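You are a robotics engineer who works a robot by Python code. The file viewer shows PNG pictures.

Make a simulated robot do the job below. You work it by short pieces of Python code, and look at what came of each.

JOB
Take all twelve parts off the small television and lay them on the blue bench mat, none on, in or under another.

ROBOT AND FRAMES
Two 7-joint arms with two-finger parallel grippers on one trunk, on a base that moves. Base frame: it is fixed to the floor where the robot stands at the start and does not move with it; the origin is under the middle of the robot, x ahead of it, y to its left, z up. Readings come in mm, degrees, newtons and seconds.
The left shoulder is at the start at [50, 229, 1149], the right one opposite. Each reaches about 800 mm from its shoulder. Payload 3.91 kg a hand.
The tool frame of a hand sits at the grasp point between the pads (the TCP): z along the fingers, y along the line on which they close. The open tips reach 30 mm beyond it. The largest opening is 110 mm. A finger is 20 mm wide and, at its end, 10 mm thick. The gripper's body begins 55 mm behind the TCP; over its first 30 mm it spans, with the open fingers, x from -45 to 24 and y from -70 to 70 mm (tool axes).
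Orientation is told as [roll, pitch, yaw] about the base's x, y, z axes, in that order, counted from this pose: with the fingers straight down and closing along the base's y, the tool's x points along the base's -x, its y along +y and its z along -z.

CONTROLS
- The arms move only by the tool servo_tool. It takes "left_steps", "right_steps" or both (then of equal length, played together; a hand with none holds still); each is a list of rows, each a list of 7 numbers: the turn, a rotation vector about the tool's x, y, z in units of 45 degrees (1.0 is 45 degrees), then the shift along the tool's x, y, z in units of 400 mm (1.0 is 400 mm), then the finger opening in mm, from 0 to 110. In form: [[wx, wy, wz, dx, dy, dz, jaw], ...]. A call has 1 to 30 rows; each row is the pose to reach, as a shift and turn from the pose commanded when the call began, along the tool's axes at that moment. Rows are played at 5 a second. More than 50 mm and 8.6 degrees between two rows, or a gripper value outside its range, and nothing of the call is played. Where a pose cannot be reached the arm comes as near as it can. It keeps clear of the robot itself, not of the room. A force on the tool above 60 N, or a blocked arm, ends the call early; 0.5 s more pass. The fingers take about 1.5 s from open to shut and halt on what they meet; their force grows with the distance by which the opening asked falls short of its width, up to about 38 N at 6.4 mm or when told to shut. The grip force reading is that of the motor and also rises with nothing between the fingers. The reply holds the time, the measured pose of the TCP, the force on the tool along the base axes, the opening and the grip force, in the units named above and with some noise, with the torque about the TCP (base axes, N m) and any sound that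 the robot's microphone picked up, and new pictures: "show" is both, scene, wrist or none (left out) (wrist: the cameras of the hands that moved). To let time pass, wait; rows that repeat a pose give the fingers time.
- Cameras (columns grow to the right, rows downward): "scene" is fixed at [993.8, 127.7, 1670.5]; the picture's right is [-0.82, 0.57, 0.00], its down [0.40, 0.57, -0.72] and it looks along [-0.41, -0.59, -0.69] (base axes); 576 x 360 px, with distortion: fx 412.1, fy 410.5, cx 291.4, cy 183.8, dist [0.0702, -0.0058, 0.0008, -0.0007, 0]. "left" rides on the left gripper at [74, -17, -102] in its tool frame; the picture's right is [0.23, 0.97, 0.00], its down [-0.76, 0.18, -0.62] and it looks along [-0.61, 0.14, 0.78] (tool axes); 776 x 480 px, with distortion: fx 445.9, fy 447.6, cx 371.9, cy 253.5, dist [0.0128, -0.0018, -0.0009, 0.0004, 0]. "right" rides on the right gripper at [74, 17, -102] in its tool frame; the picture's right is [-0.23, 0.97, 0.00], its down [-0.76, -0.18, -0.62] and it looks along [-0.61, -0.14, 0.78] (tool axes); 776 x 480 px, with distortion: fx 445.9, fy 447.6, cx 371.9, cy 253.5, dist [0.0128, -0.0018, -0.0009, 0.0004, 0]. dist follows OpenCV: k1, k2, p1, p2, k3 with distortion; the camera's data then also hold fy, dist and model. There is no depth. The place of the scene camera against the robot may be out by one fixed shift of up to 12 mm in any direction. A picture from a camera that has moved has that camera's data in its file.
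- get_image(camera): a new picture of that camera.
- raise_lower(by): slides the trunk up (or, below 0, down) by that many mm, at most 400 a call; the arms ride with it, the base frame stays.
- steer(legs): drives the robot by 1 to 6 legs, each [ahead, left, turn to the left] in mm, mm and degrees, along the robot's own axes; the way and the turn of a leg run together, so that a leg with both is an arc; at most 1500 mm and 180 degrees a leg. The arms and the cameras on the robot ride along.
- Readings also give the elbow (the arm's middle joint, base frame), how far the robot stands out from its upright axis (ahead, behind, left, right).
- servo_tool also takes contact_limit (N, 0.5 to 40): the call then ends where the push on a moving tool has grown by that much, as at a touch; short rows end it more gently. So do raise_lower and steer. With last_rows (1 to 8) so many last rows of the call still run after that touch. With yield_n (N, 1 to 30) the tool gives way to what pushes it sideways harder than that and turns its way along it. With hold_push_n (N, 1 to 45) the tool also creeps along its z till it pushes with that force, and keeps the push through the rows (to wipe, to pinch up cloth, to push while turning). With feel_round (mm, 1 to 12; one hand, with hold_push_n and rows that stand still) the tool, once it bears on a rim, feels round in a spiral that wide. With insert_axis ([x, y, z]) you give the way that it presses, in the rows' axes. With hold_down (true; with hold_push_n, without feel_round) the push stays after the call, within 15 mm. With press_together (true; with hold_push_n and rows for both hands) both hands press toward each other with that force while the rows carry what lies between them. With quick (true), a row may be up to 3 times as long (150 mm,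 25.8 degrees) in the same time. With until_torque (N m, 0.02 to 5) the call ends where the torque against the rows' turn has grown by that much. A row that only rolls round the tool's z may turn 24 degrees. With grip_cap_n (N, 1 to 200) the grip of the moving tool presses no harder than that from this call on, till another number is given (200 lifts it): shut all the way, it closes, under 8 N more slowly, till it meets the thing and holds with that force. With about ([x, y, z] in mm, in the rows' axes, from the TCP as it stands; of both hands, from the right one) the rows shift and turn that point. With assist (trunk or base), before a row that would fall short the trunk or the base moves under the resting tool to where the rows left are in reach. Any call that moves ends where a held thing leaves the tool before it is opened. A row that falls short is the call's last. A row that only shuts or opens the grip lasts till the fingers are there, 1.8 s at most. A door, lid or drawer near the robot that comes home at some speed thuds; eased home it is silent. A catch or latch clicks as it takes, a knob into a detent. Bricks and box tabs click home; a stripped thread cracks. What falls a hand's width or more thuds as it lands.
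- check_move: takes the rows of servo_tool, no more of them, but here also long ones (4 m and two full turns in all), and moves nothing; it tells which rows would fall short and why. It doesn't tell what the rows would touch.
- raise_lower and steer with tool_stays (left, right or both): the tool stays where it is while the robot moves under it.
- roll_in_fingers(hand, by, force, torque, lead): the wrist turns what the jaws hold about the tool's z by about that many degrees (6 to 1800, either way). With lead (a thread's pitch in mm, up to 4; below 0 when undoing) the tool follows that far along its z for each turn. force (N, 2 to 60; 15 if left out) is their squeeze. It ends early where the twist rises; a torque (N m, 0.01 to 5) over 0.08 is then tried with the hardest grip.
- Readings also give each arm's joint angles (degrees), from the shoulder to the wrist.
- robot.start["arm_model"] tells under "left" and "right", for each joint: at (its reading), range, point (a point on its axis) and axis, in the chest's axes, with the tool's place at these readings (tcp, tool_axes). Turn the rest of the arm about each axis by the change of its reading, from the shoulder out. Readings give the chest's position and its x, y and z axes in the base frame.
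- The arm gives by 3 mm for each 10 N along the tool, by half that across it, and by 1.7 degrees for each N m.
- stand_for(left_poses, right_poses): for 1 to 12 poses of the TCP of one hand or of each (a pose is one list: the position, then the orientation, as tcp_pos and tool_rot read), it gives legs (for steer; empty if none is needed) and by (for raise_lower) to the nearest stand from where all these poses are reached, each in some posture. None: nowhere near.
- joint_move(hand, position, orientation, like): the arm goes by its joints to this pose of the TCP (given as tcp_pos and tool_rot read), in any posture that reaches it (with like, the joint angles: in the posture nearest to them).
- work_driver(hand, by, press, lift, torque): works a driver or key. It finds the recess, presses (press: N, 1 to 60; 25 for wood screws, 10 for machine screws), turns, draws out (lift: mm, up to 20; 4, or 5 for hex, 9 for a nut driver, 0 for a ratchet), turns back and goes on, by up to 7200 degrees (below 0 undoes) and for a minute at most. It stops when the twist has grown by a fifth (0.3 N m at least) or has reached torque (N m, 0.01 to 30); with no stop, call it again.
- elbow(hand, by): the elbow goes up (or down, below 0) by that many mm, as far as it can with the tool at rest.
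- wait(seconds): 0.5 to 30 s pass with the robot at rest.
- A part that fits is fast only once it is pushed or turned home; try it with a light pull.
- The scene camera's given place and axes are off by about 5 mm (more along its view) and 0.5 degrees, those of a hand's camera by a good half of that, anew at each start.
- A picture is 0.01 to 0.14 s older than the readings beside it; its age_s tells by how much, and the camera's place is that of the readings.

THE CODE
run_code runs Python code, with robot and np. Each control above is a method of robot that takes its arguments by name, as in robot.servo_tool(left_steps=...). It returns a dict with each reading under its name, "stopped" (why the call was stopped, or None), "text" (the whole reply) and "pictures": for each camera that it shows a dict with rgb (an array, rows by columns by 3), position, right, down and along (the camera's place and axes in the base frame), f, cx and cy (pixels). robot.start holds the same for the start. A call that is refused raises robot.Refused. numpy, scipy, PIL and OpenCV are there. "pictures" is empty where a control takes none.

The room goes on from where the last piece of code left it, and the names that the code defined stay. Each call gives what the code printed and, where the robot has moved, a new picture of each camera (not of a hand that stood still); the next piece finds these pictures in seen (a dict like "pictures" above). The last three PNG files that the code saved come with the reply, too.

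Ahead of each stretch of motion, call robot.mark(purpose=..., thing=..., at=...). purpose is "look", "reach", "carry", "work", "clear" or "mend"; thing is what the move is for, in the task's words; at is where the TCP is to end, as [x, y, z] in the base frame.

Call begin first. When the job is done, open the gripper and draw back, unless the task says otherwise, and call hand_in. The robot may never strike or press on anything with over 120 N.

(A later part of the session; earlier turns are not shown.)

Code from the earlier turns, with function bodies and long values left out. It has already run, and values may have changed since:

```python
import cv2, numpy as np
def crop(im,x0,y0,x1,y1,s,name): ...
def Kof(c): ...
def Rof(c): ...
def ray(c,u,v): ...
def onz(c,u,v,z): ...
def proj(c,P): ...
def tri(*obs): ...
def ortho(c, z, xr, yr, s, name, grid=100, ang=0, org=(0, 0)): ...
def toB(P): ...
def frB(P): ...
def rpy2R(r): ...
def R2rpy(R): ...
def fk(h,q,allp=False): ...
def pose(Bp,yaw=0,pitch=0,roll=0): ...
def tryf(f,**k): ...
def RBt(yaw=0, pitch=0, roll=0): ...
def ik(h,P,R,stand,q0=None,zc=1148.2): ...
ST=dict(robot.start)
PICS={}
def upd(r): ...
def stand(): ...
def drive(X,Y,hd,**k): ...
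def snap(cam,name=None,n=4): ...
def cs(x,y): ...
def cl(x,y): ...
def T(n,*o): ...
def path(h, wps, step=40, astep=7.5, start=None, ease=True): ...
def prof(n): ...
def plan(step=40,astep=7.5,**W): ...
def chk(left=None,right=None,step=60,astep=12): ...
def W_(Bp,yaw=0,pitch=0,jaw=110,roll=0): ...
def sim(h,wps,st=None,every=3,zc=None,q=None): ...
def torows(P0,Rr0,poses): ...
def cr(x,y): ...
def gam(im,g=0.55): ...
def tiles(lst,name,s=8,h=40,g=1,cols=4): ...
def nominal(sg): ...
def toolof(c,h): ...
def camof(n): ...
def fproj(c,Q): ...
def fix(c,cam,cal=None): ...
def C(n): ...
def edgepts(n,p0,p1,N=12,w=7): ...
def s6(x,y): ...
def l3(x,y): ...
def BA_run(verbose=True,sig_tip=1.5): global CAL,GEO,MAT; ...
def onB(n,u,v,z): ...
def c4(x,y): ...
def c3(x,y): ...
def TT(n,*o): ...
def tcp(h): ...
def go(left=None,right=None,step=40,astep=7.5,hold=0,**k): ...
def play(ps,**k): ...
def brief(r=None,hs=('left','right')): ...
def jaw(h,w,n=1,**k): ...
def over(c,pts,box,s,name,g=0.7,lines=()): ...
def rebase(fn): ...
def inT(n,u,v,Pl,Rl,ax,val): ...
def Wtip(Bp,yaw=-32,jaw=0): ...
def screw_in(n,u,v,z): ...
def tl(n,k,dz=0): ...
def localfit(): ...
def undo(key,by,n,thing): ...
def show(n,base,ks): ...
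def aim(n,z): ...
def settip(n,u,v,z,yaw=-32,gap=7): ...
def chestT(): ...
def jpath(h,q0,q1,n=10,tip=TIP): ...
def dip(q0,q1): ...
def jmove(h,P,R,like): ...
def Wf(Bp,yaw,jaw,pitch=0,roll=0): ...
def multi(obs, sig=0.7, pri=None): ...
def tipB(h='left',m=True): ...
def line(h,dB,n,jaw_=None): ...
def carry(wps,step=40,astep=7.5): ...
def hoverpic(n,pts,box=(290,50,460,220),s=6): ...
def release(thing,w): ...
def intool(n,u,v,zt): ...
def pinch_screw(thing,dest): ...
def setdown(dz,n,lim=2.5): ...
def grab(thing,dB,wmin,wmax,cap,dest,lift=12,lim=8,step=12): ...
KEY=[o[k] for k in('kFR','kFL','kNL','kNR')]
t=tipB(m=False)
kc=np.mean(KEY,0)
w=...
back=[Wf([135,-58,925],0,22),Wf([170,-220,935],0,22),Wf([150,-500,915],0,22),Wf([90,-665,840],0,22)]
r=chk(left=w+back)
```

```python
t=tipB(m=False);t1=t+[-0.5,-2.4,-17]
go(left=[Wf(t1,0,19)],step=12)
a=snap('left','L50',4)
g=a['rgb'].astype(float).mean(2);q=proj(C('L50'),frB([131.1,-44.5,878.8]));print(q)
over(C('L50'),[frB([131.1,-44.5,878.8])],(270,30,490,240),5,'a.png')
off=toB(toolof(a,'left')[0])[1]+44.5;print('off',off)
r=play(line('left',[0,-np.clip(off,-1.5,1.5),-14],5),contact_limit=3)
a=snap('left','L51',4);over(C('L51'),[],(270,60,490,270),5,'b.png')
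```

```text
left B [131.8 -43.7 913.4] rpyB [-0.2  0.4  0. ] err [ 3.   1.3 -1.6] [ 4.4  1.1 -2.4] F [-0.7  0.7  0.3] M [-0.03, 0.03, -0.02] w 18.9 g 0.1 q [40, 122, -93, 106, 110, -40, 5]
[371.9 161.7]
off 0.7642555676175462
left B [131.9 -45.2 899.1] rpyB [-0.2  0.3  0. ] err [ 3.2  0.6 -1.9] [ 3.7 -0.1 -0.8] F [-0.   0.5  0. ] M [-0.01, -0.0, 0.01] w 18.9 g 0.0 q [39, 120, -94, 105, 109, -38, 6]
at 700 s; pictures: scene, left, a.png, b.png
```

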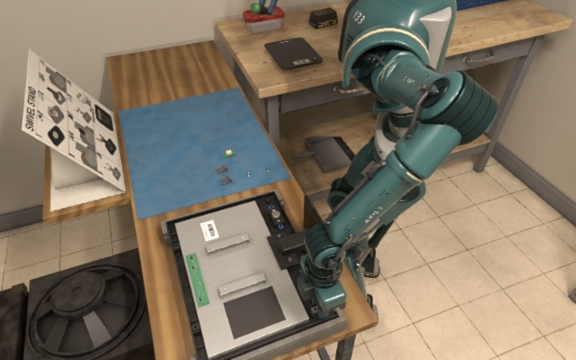

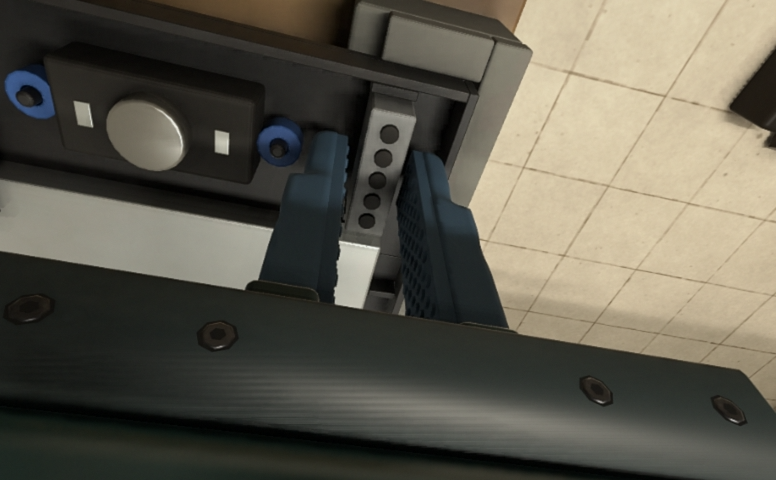

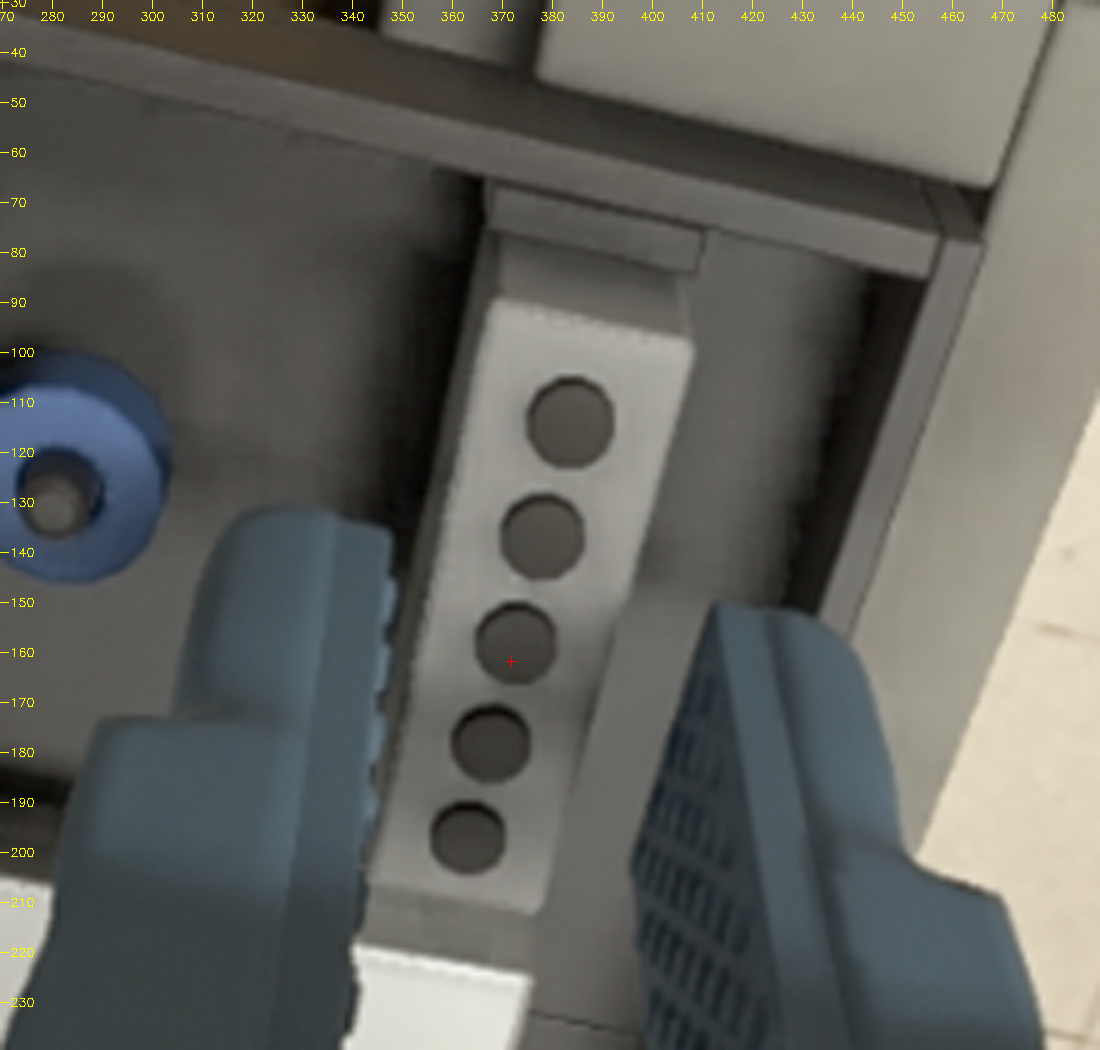

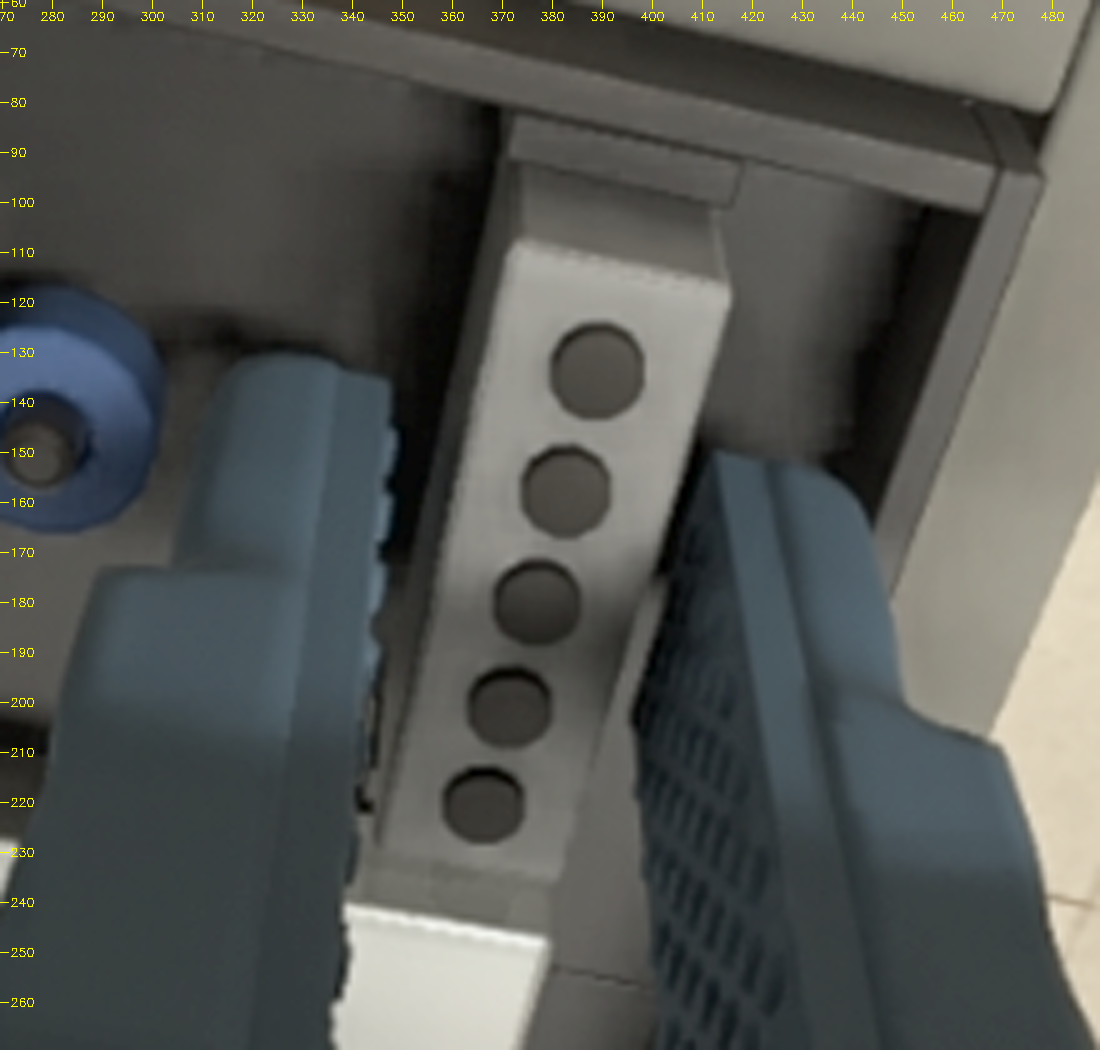

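```python
play(line('left',[0,0.5,0],1,0),grip_cap_n=25)
assert 9<ST['left_grip_width']<15
robot.mark(purpose='carry',thing='key strip',at=Wf([88,-665,832],0,0)[0].tolist())
r=play(line('left',[0,0,24],8),contact_limit=18)
a=snap('left','L52',4);over(C('L52'),[],(270,30,490,270),4,'a.png')
```

```text
> heard: pop
left B [132.2 -44.5 899.1] rpyB [-0.1  0.4  0. ] err [ 3.4  0.7 -1.9] [ 4.  -0.  -0.9] F [1.4 0.3 0.2] M [0.0, 0.0, 0.02] w 12.3 g 22.7 q [39, 120, -94, 105, 109, -38, 6]
left B [131.9 -43.9 923.1] rpyB [-0.1  0.4  0. ] err [ 3.2  1.4 -1.9] [ 2.6  0.2 -1.8] F [ 0.  -0.6 -1.1] M [0.02, -0.01, 0.01] w 12.3 g 22.1 q [40, 124, -92, 106, 110, -42, 5]
at 703 s; pictures: scene, left, a.png
```

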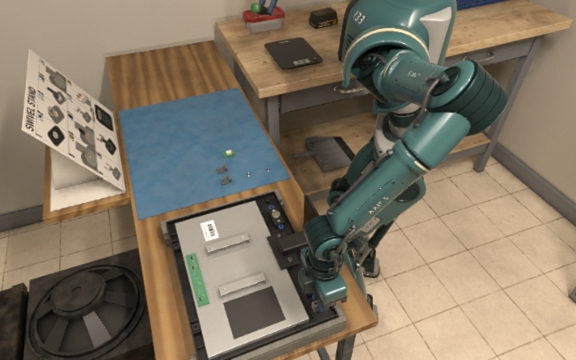

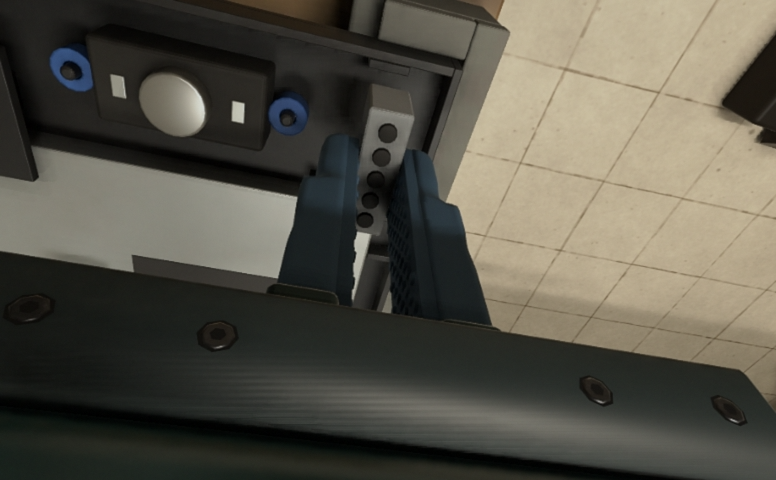

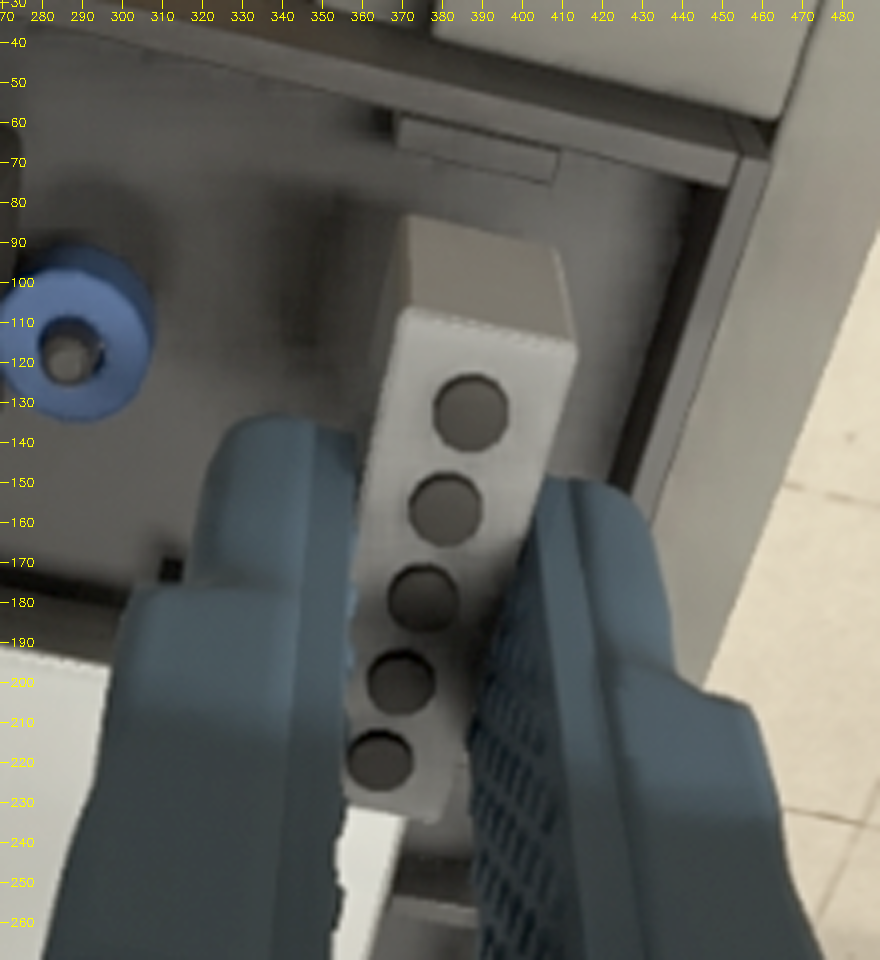

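```python
P,R=toolof(PICS['L52'],'left');q=inT('L52',372,107,P,R,2,20.5);print(q,inT('L52',372,83,P,R,0,q[0]))
t=tipB(m=False)
w=[Wf(t+[8,-20,32],0,0),Wf([170,-220,938],0,0),Wf([140,-500,920],0,0),Wf([94,-655,875],0,0),Wf([88,-665,846],0,0)]
r=chk(left=w)
if 'short' not in r['text']:
    carry(w,step=38);r=setdown(22,10)
    a=snap('left','L53',4);over(C('L53'),[],(250,20,500,270),4,'a.png')
```

```text
[23.6 -5.8 20.5] [23.6 -5.8 40.6]
13 every row is in reach
left B [  87.7 -664.1  875.6] rpyB [-0.1  0.4  0.1] err [-0.3  0.9 -0.4] [-0.2 -0.1 -0.5] F [-0.1 -0.1 -0.4] M [0.02, -0.03, -0.01] w 12.3 g 22.3 q [49, 21, -67, 98, 53, -99, 98]
STOPPED stopped in row 8 (left hand): the force on the tool changed by as much as was asked; the commanded pose now lies on the row's line, as far along as the tool got
  > stopped in row 8 (left hand): the force on the tool changed by as much as was asked; the commanded pose now lies on the row's line, as far along as the tool got
left B [  87.3 -663.2  863.2] rpyB [-0.2  0.3 -0. ] err [0. 0. 0.] [ 1.8 -0.9 -0.7] F [-0.4 -0.1  0. ] M [0.01, 0.01, -0.01] w 12.3 g 22.0 q [48, 21, -68, 97, 52, -98, 97]
tips [  87.2 -663.3  833.2]
at 709 s; pictures: scene, left, a.png
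```

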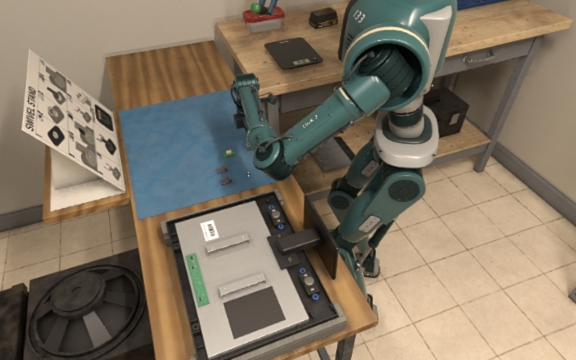

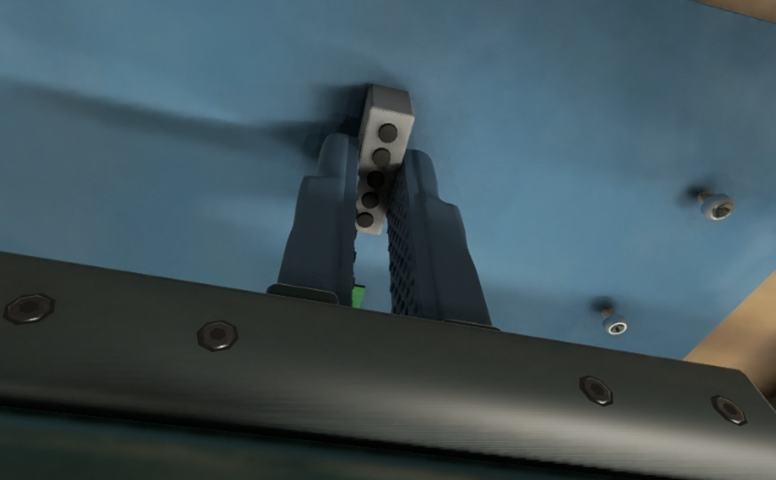

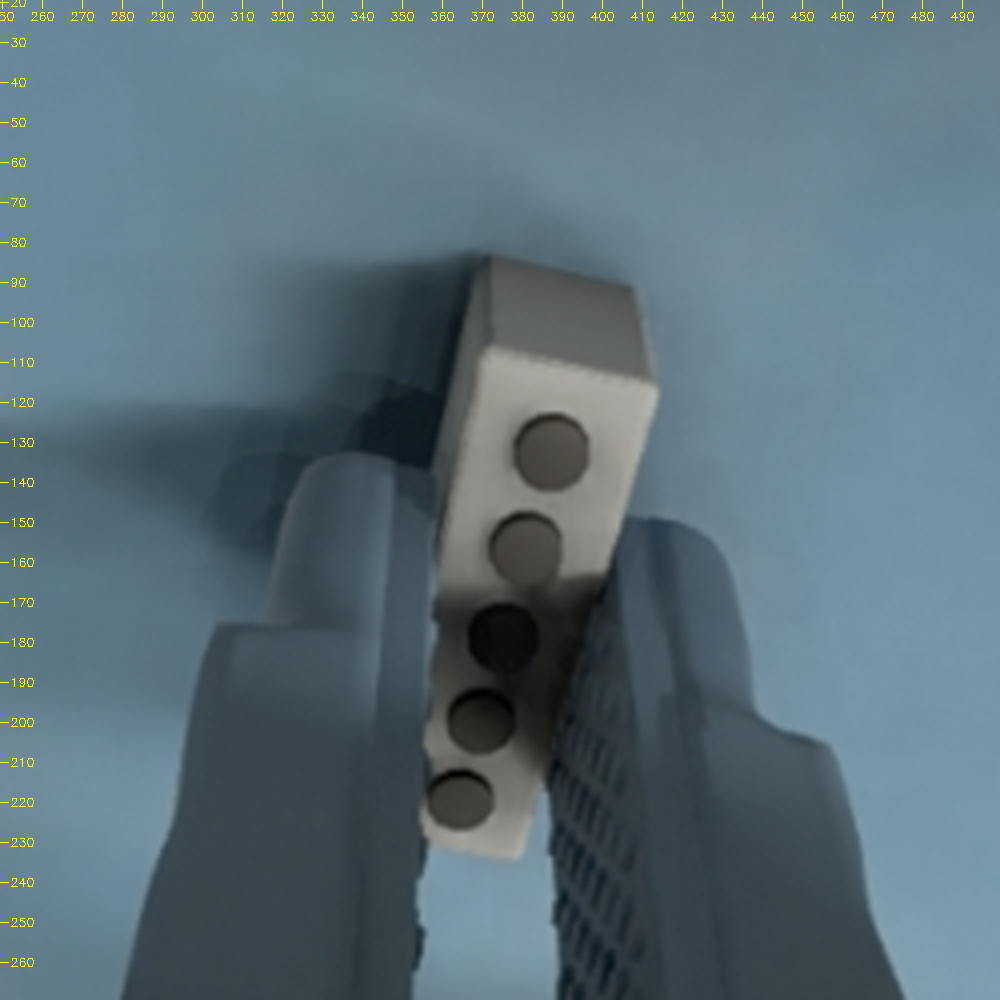

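```python
release('key strip',24)
t=tipB(m=False)
w=[Wf(t+[0,0,36],-3,24),Wf([125,-500,912],-40,18),Wf([146,-275,920],-88,16),Wf([146.8,-251.5,903],-90,16)]
r=chk(left=w)
if 'short' not in r['text']:
    robot.mark(purpose='reach',thing='stand screw',at=Wf([146.8,-251,875],-90,0)[0].tolist())
    carry(w,step=36);hoverpic('54',[[146.8,-250.8,881.2]],(270,30,490,240),5)
```

```text
left B [  87.4 -663.2  863.1] rpyB [-0.1  0.3 -0. ] err [ 0.1  0.1 -0.1] [ 1.9 -0.7 -0.8] F [-0.2 -0.5 -0.4] M [0.01, 0.02, 0.0] w 24.0 g 0.0 q [48, 21, -68, 97, 52, -98, 97]
10 every row is in reach
left B [ 148.2 -251.2  932. ] rpyB [  0.2  -0.2 -90.3] err [ 1.4  0.3 -1. ] [ 3.  -0.4 -1.7] F [ 0.5 -0.4  0.7] M [-0.01, -0.01, 0.01] w 16.0 g 0.0 q [37, 108, -68, 128, 83, -58, -33]
elbow [  -9.6  -48.7 1282.4]
at 714 s; pictures: scene, left, a.png
```

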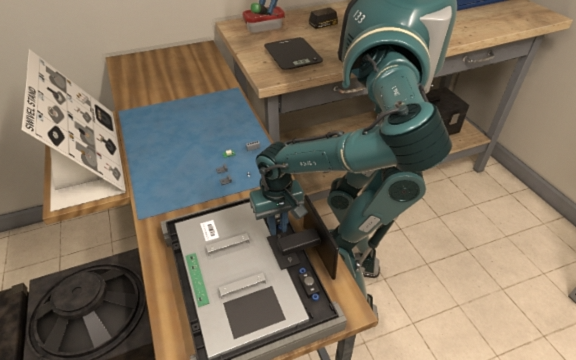

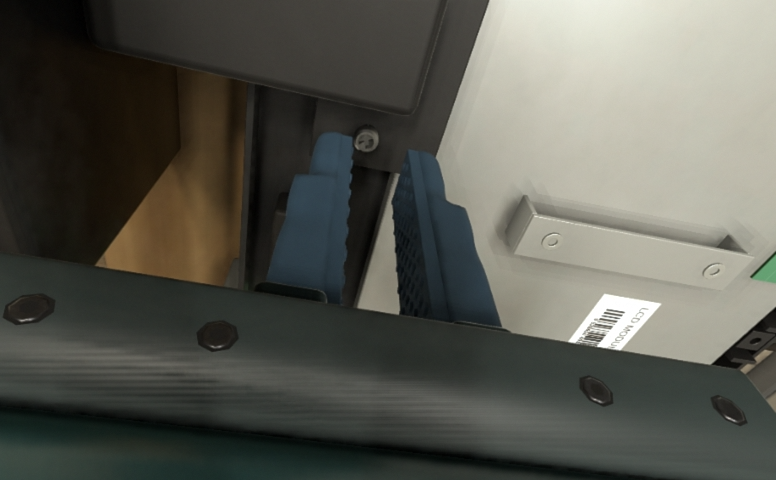

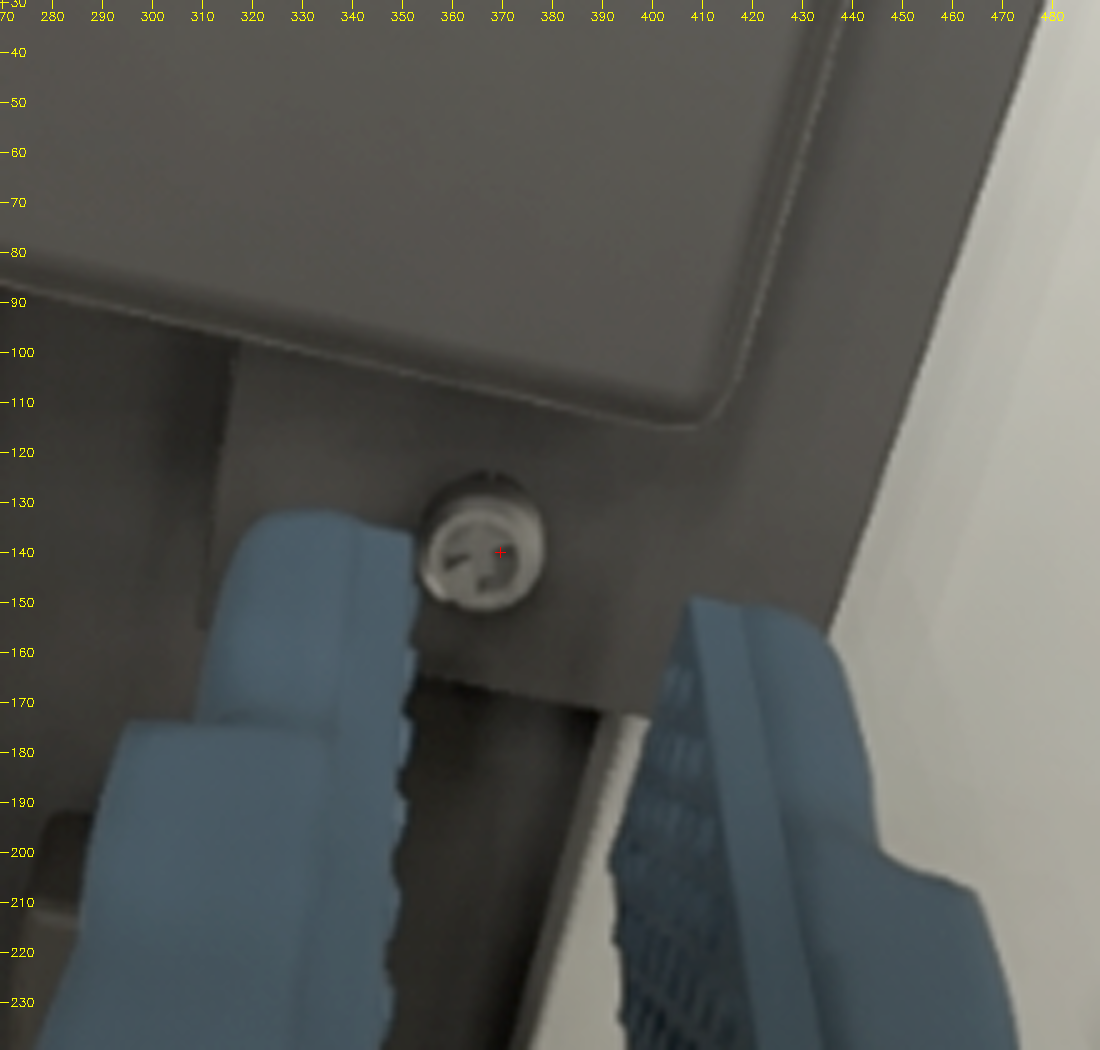

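```python
print(onB('L54',365.5,142.3,881.2),onB('L54',372,108.5,892),onB('L54',372,108.5,896))
q=intool('54',365.5,142.3,51);print(q)
t=tipB(m=False)
go(left=[Wf(t+[q[1],-1.2,-19],-90,16)],step=12)
r=play(line('left',[0,0,-14],8),contact_limit=3);print('tips',tipB())
a=snap('left','L55',6);over(C('L55'),[],(290,90,460,240),6,'a.png')
```

```text
[ 145.6 -252.   881.2] [ 144.3 -235.3  892. ] [ 143.9 -233.8  896. ]
[-0.7 -2.7 51. ]
left B [ 145.9 -253.6  913.6] rpyB [  0.1  -0.1 -90.1] err [ 1.8 -0.9 -0.4] [ 3.  -0.1 -0.4] F [-0.5  0.4 -0.6] M [-0.01, 0.01, 0.03] w 16.0 g 0.1 q [36, 106, -70, 128, 79, -56, -30]
STOPPED stopped in row 7 (left hand): the force on the tool changed by as much as was asked; the commanded pose now lies on the row's line, as far along as the tool got
  > stopped in row 7 (left hand): the force on the tool changed by as much as was asked; the commanded pose now lies on the row's line, as far along as the tool got
left B [ 146.3 -252.7  906.2] rpyB [  0.1  -0.1 -90.1] err [0. 0. 0.] [-0.7 -1.2 -0.2] F [-0.  -0.4  0.5] M [0.03, 0.01, -0.03] w 16.0 g 0.1 q [35, 105, -71, 127, 78, -55, -30]
tips [ 146.3 -252.7  876.2]
at 716 s; pictures: scene, left, a.png
```

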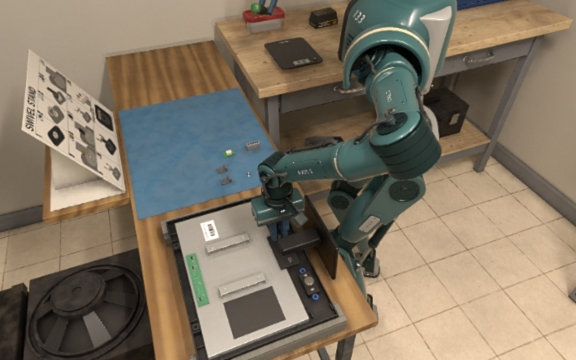

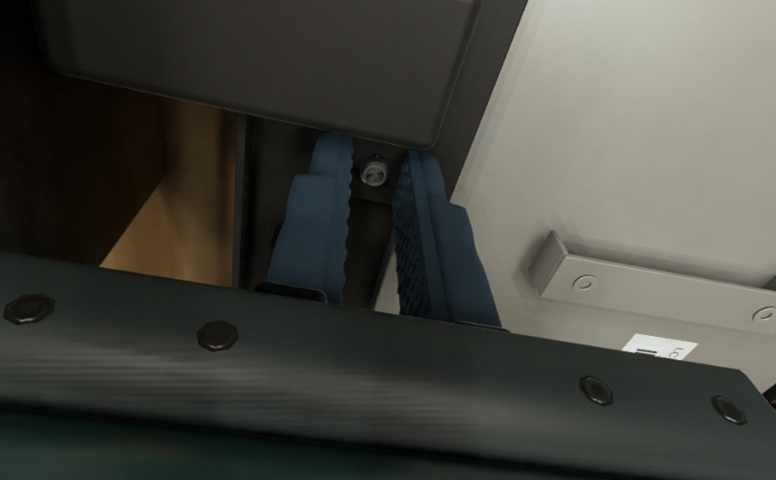

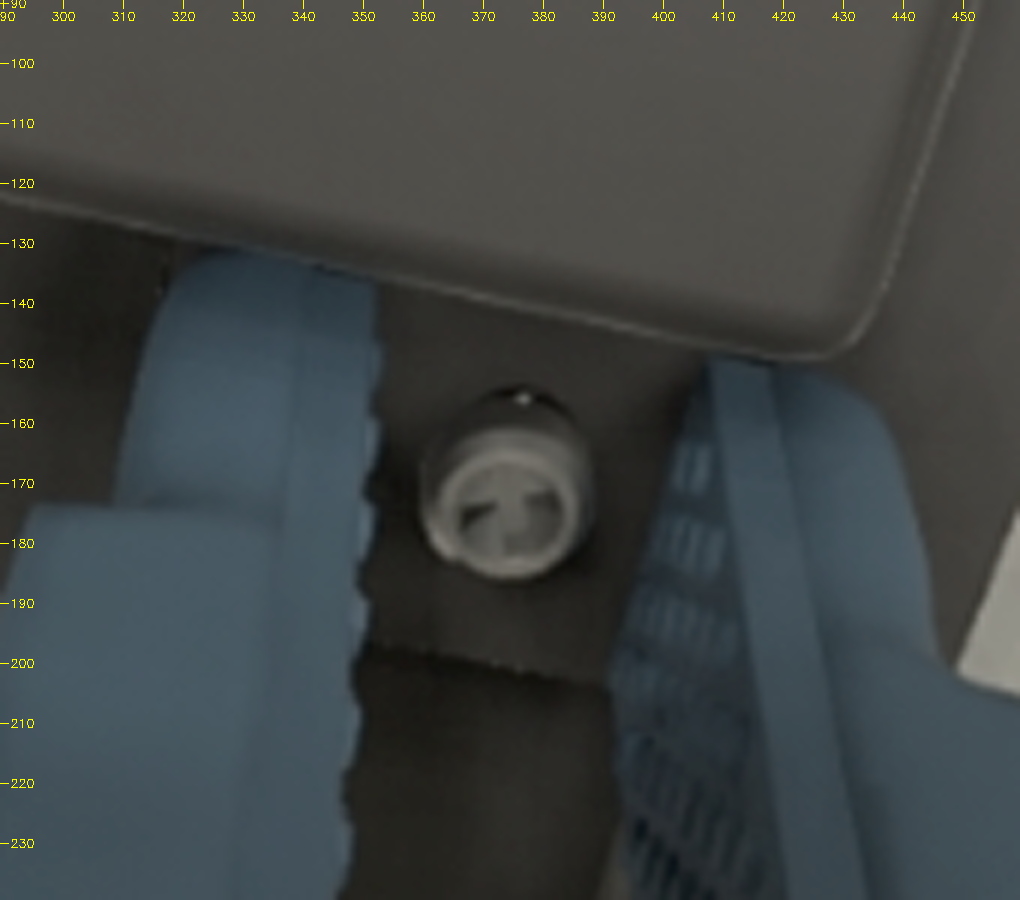

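```python
pinch_screw('stand screw',[135,-603])
a=snap('left','L56',4);over(C('L56'),[],(290,70,460,220),5,'a.png')
t=tipB(m=False)
w=[Wf(t+[0,-14,20],-90,0),Wf([142,-500,908],-90,0),Wf([136,-597,860],-90,0),Wf([135,-603,831],-90,0)]
r=chk(left=w)
if 'short' not in r['text']:
    carry(w,step=38);r=setdown(12,7)
    a=snap('left','L57',4);over(C('L57'),[],(250,20,500,270),4,'b.png')
```

```text
left B [ 145.3 -252.7  906.4] rpyB [  0.1  -0.1 -90.2] err [-1.  -0.1 -0.4] [-0.2 -1.8 -1.9] F [-0.5 -0.   0. ] M [0.04, 0.02, -0.04] w 8.1 g 14.5 q [35, 105, -71, 127, 78, -55, -30]
left B [ 145.7 -253.7  918.3] rpyB [  0.1  -0.1 -90.2] err [-0.5 -1.  -0.5] [ 0.1 -0.1 -2.5] F [-0.6 -0.9  0.3] M [-0.03, 0.01, 0.01] w 8.1 g 15.0 q [36, 106, -70, 128, 80, -56, -31]
8 every row is in reach
left B [ 133.2 -603.2  860.2] rpyB [  0.2  -0.  -90.2] err [-1.8 -0.2 -0.8] [-0.7 -0.4 -2. ] F [-0.2 -0.   0. ] M [0.04, -0.01, 0.02] w 8.1 g 15.1 q [49, 33, -68, 101, 56, -93, 2]
STOPPED stopped in row 4 (left hand): the force on the tool changed by as much as was asked; the commanded pose now lies on the row's line, as far along as the tool got
  > stopped in row 4 (left hand): the force on the tool changed by as much as was asked; the commanded pose now lies on the row's line, as far along as the tool got
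left B [ 134.3 -603.   857. ] rpyB [  0.2  -0.  -90.1] err [0. 0. 0.] [ 0.  -0.9  0.4] F [0.5 1.2 0. ] M [0.01, 0.03, 0.02] w 8.1 g 15.3 q [49, 33, -68, 101, 56, -92, 2]
tips [ 134.4 -603.   827. ]
at 722 s; pictures: scene, left, a.png, b.png
```

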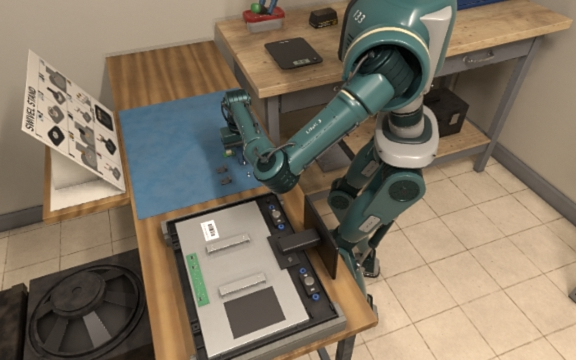

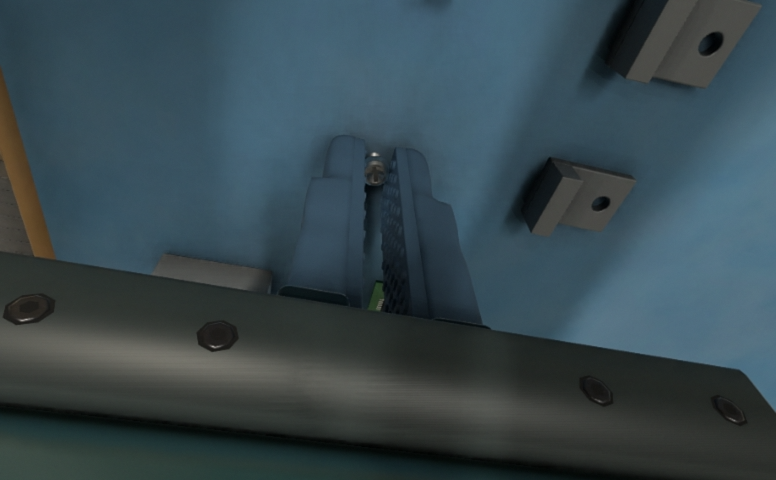

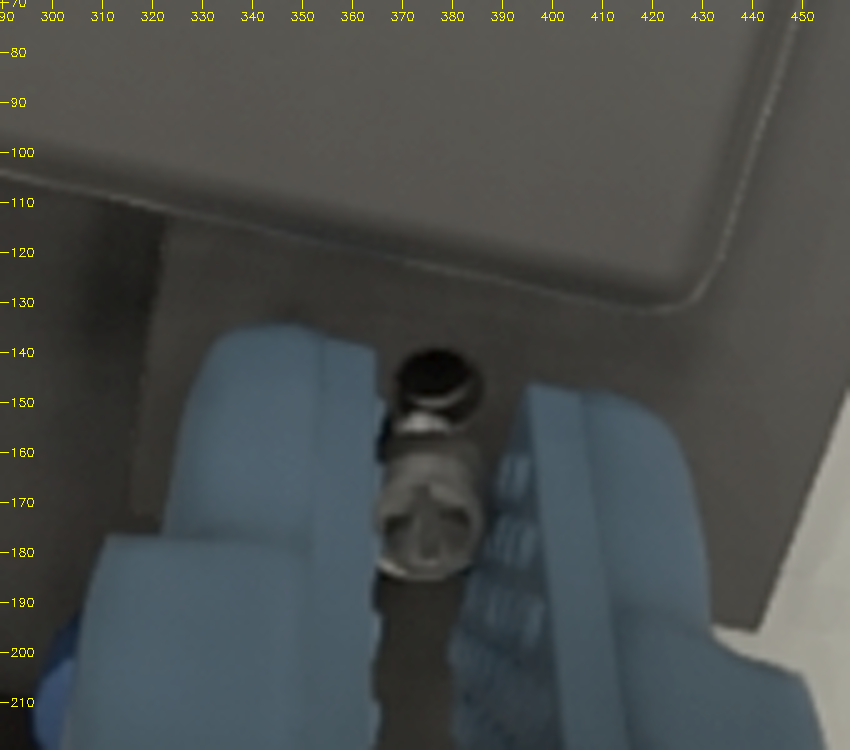

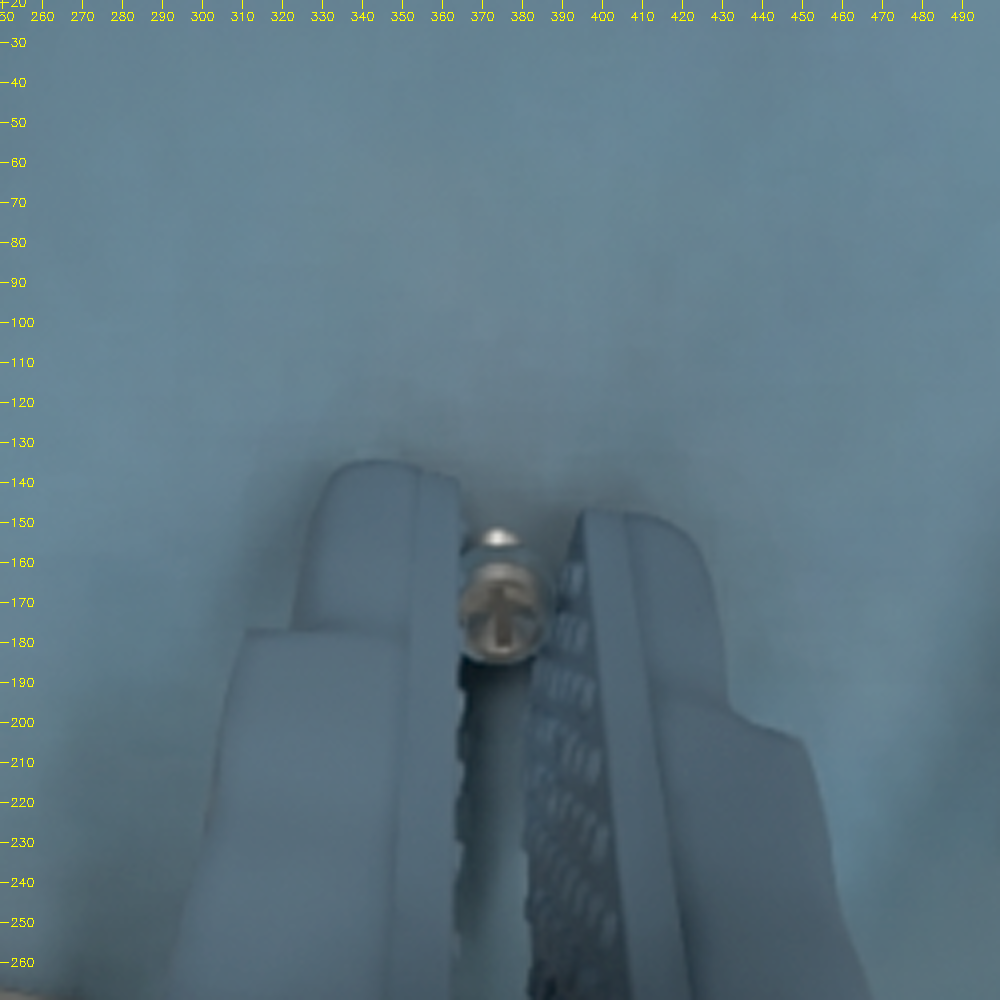

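```python
release('stand screw',16)
t=tipB(m=False)
w=[Wf(t+[0,0,36],-90,16),Wf([140,-490,912],-90,16),Wf([146,-205,925],-90,16),Wf([145.5,-177.5,905],-90,16)]
r=chk(left=w)
if 'short' not in r['text']:
    robot.mark(purpose='reach',thing='stand screw',at=Wf([146,-178.5,876],-90,0)[0].tolist())
    carry(w,step=38);hoverpic('58',[[146.8,-178.5,882]],(270,30,490,240),5)
s=snap('scene','S58',8);crop(s['rgb'],190,130,290,210,10,'b.png')
```

```text
left B [ 134.3 -603.1  856.9] rpyB [  0.2  -0.  -90.1] err [ 0.  -0.1 -0.1] [ 0.1 -1.   0.3] F [ 0.3  0.4 -0.6] M [-0.02, 0.01, -0.03] w 16.0 g 0.0 q [49, 33, -68, 101, 56, -92, 2]
10 every row is in reach
left B [ 145.6 -177.3  933.8] rpyB [ -0.4   0.  -90.1] err [ 0.1  0.2 -1.2] [ 1.  -0.9 -0.1] F [-0.1  0.1 -0.2] M [0.01, 0.02, -0.04] w 16.0 g 0.0 q [36, 118, -75, 123, 92, -49, -50]
elbow [ -37.3  -47.8 1325.3]
at 726 s; pictures: scene, left, a.png, b.png
```

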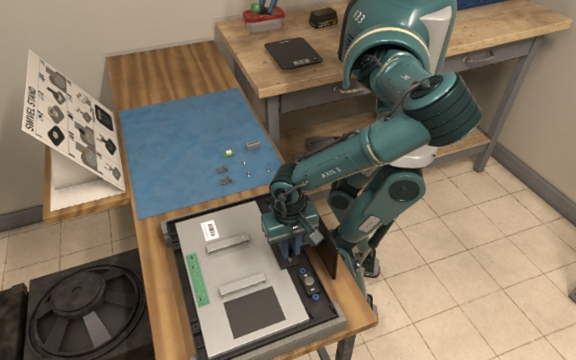

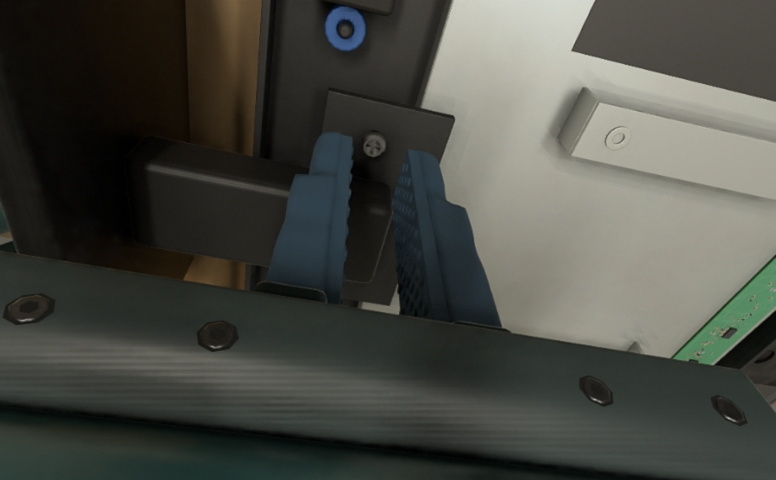

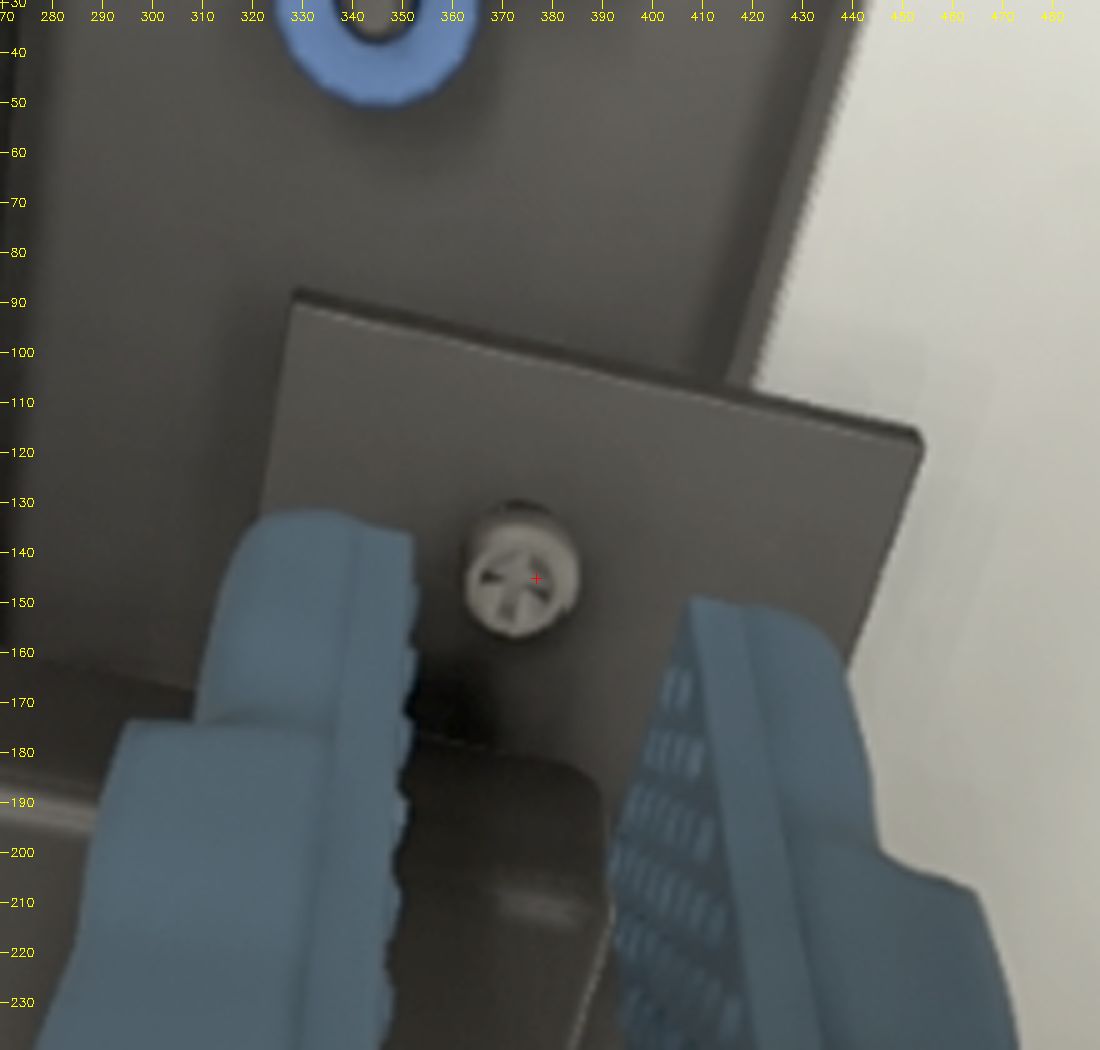

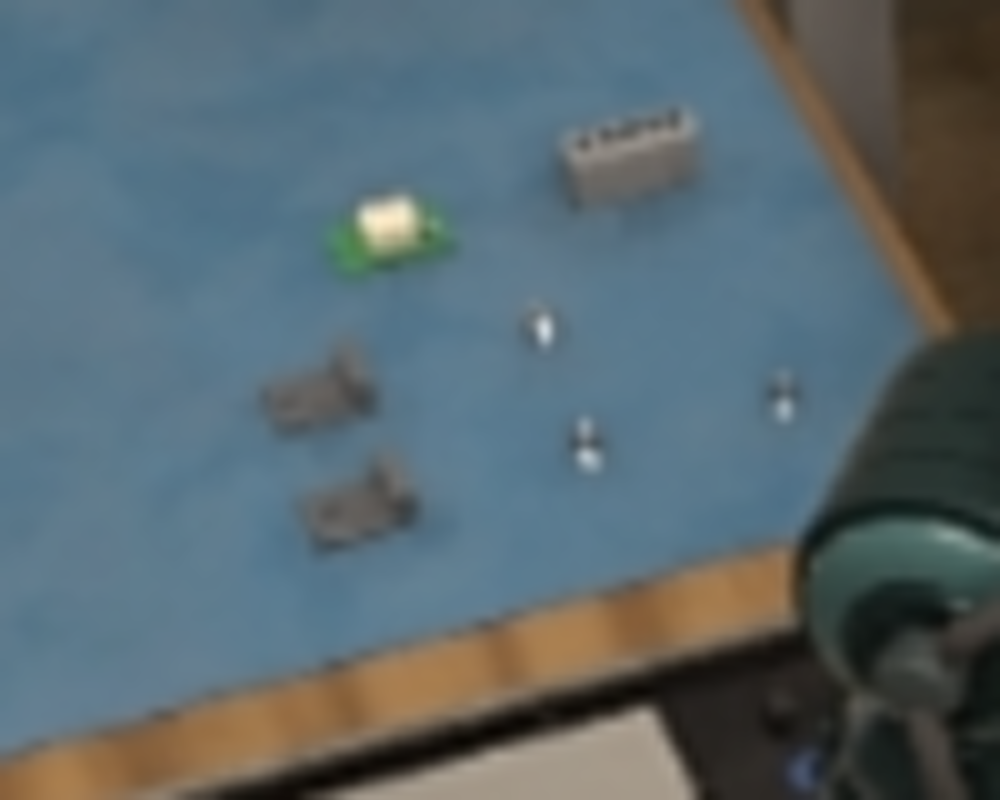

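```python
q=intool('58',373.7,147,52);print(q,onB('L58',372,180,875.5))
t=tipB(m=False)
go(left=[Wf(t+[q[1],0,-21],-90,16)],step=12)
r=play(line('left',[0,0,-14],8),contact_limit=3);t=tipB();print('tips',t)
assert r['stopped'] and 873<t[2]<878.5
pinch_screw('stand screw',[80,-603])
a=snap('left','L59',4);over(C('L59'),[],(290,70,460,220),5,'a.png')
```

```text
[-2.3  0.7 52. ] [ 149.  -196.5  875.5]
left B [ 146.5 -178.7  913.2] rpyB [ -0.4   0.1 -90.1] err [ 0.3 -1.2 -0.8] [ 0.7 -0.4 -0.3] F [ 0.1 -0.6  0.3] M [-0.01, -0.01, 0.0] w 16.0 g 0.1 q [34, 115, -77, 122, 88, -46, -48]
STOPPED stopped in row 7 (left hand): the force on the tool changed by as much as was asked; the commanded pose now lies on the row's line, as far along as the tool got
  > stopped in row 7 (left hand): the force on the tool changed by as much as was asked; the commanded pose now lies on the row's line, as far along as the tool got
left B [ 147.1 -178.5  904.4] rpyB [ -0.3   0.1 -90.2] err [0. 0. 0.] [-0.3  0.7  0.9] F [ 0.1  0.2 -0.3] M [-0.02, -0.03, -0.01] w 16.0 g 0.0 q [34, 114, -77, 121, 87, -46, -47]
tips [ 147.  -178.5  874.4]
left B [ 147.1 -178.6  904.5] rpyB [ -0.3   0.1 -90.2] err [-0.1 -0.1 -0.5] [-0.4  0.7  0.3] F [-1.   0.4 -0.2] M [-0.0, 0.01, -0.01] w 8.4 g 15.6 q [34, 114, -77, 121, 87, -46, -47]
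left B [ 146.  -177.7  917.7] rpyB [ -0.2   0.1 -90.1] err [-1.2  0.8  0.6] [-0.2 -0.2  0.2] F [-0.1 -0.1  0. ] M [0.01, 0.02, 0.0] w 8.3 g 15.6 q [34, 115, -76, 122, 89, -47, -48]
at 731 s; pictures: scene, left, a.png
```

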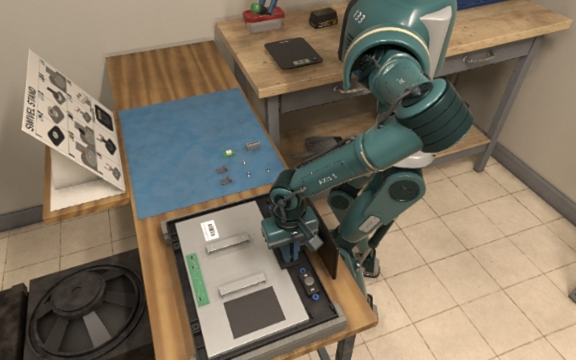

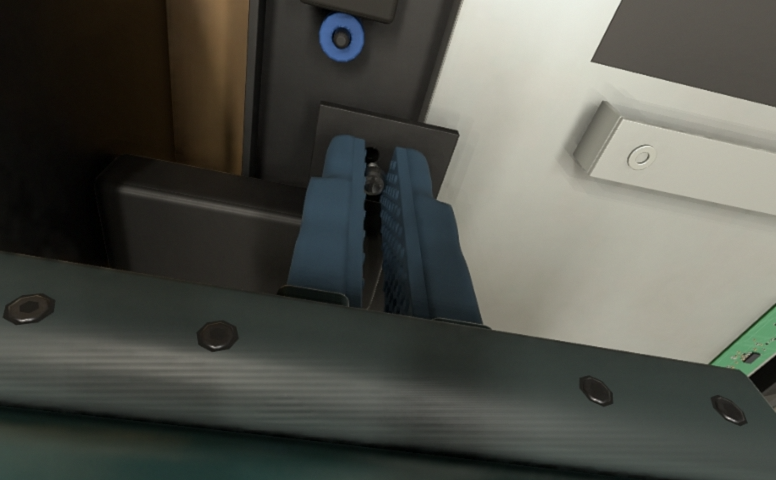

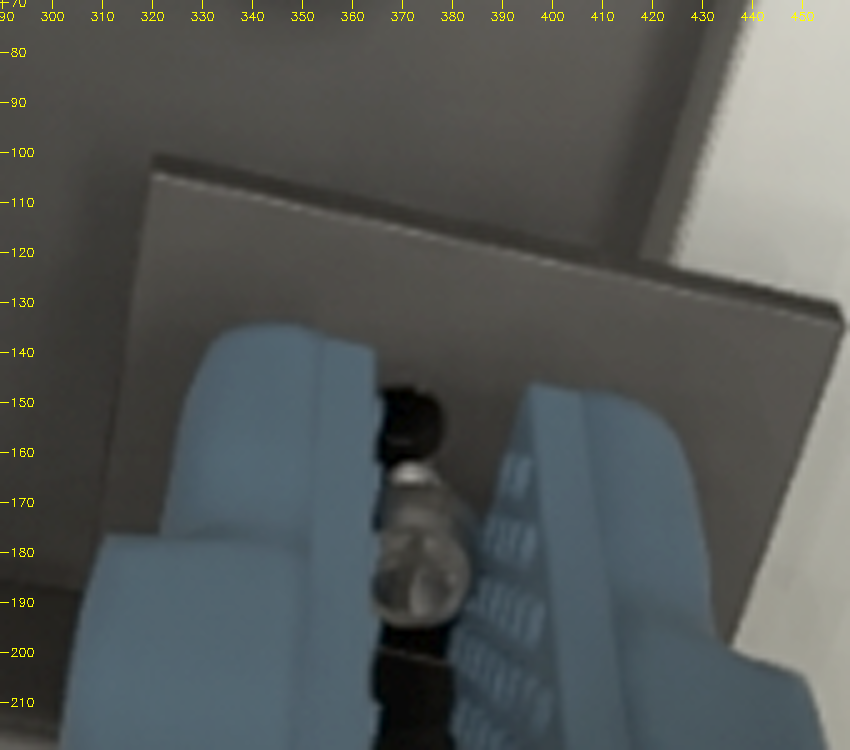

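```python
t=tipB(m=False)
w=[Wf(t+[0,0,22],-90,0),Wf([145,-230,925],-90,0),Wf([115,-490,912],-90,0),Wf([83,-597,860],-90,0),Wf([80,-603,831],-90,0)]
r=chk(left=w)
if 'short' not in r['text']:
    carry(w,step=38);r=setdown(12,7)
    a=snap('left','L60',4)
over(C('L45'),[],(420,70,650,230),6,'a.png',0.45)
over(C('L51'),[],(0,20,310,220),4.5,'b.png',0.45)
over(C('L11'),[],(180,0,340,110),8,'c.png',0.45)
```

```text
10 every row is in reach
left B [  81.1 -603.2  860.1] rpyB [  0.2   0.  -89.7] err [ 1.1 -0.2 -0.9] [0.8 0.9 0.3] F [0.6 0.5 0.1] M [-0.03, 0.03, 0.0] w 8.3 g 15.4 q [44, 31, -68, 109, 52, -97, 10]
STOPPED stopped in row 5 (left hand): the force on the tool changed by as much as was asked; the commanded pose now lies on the row's line, as far along as the tool got
  > stopped in row 5 (left hand): the force on the tool changed by as much as was asked; the commanded pose now lies on the row's line, as far along as the tool got
left B [  81.3 -602.8  856.1] rpyB [  0.2  -0.  -89.7] err [0. 0. 0.] [-0.2  0.8 -0.9] F [0.5 0.4 0.2] M [0.03, -0.02, 0.04] w 8.3 g 15.4 q [44, 31, -68, 109, 52, -96, 10]
tips [  81.4 -602.8  826.1]
at 736 s; pictures: scene, left, a.png, b.png, c.png
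```

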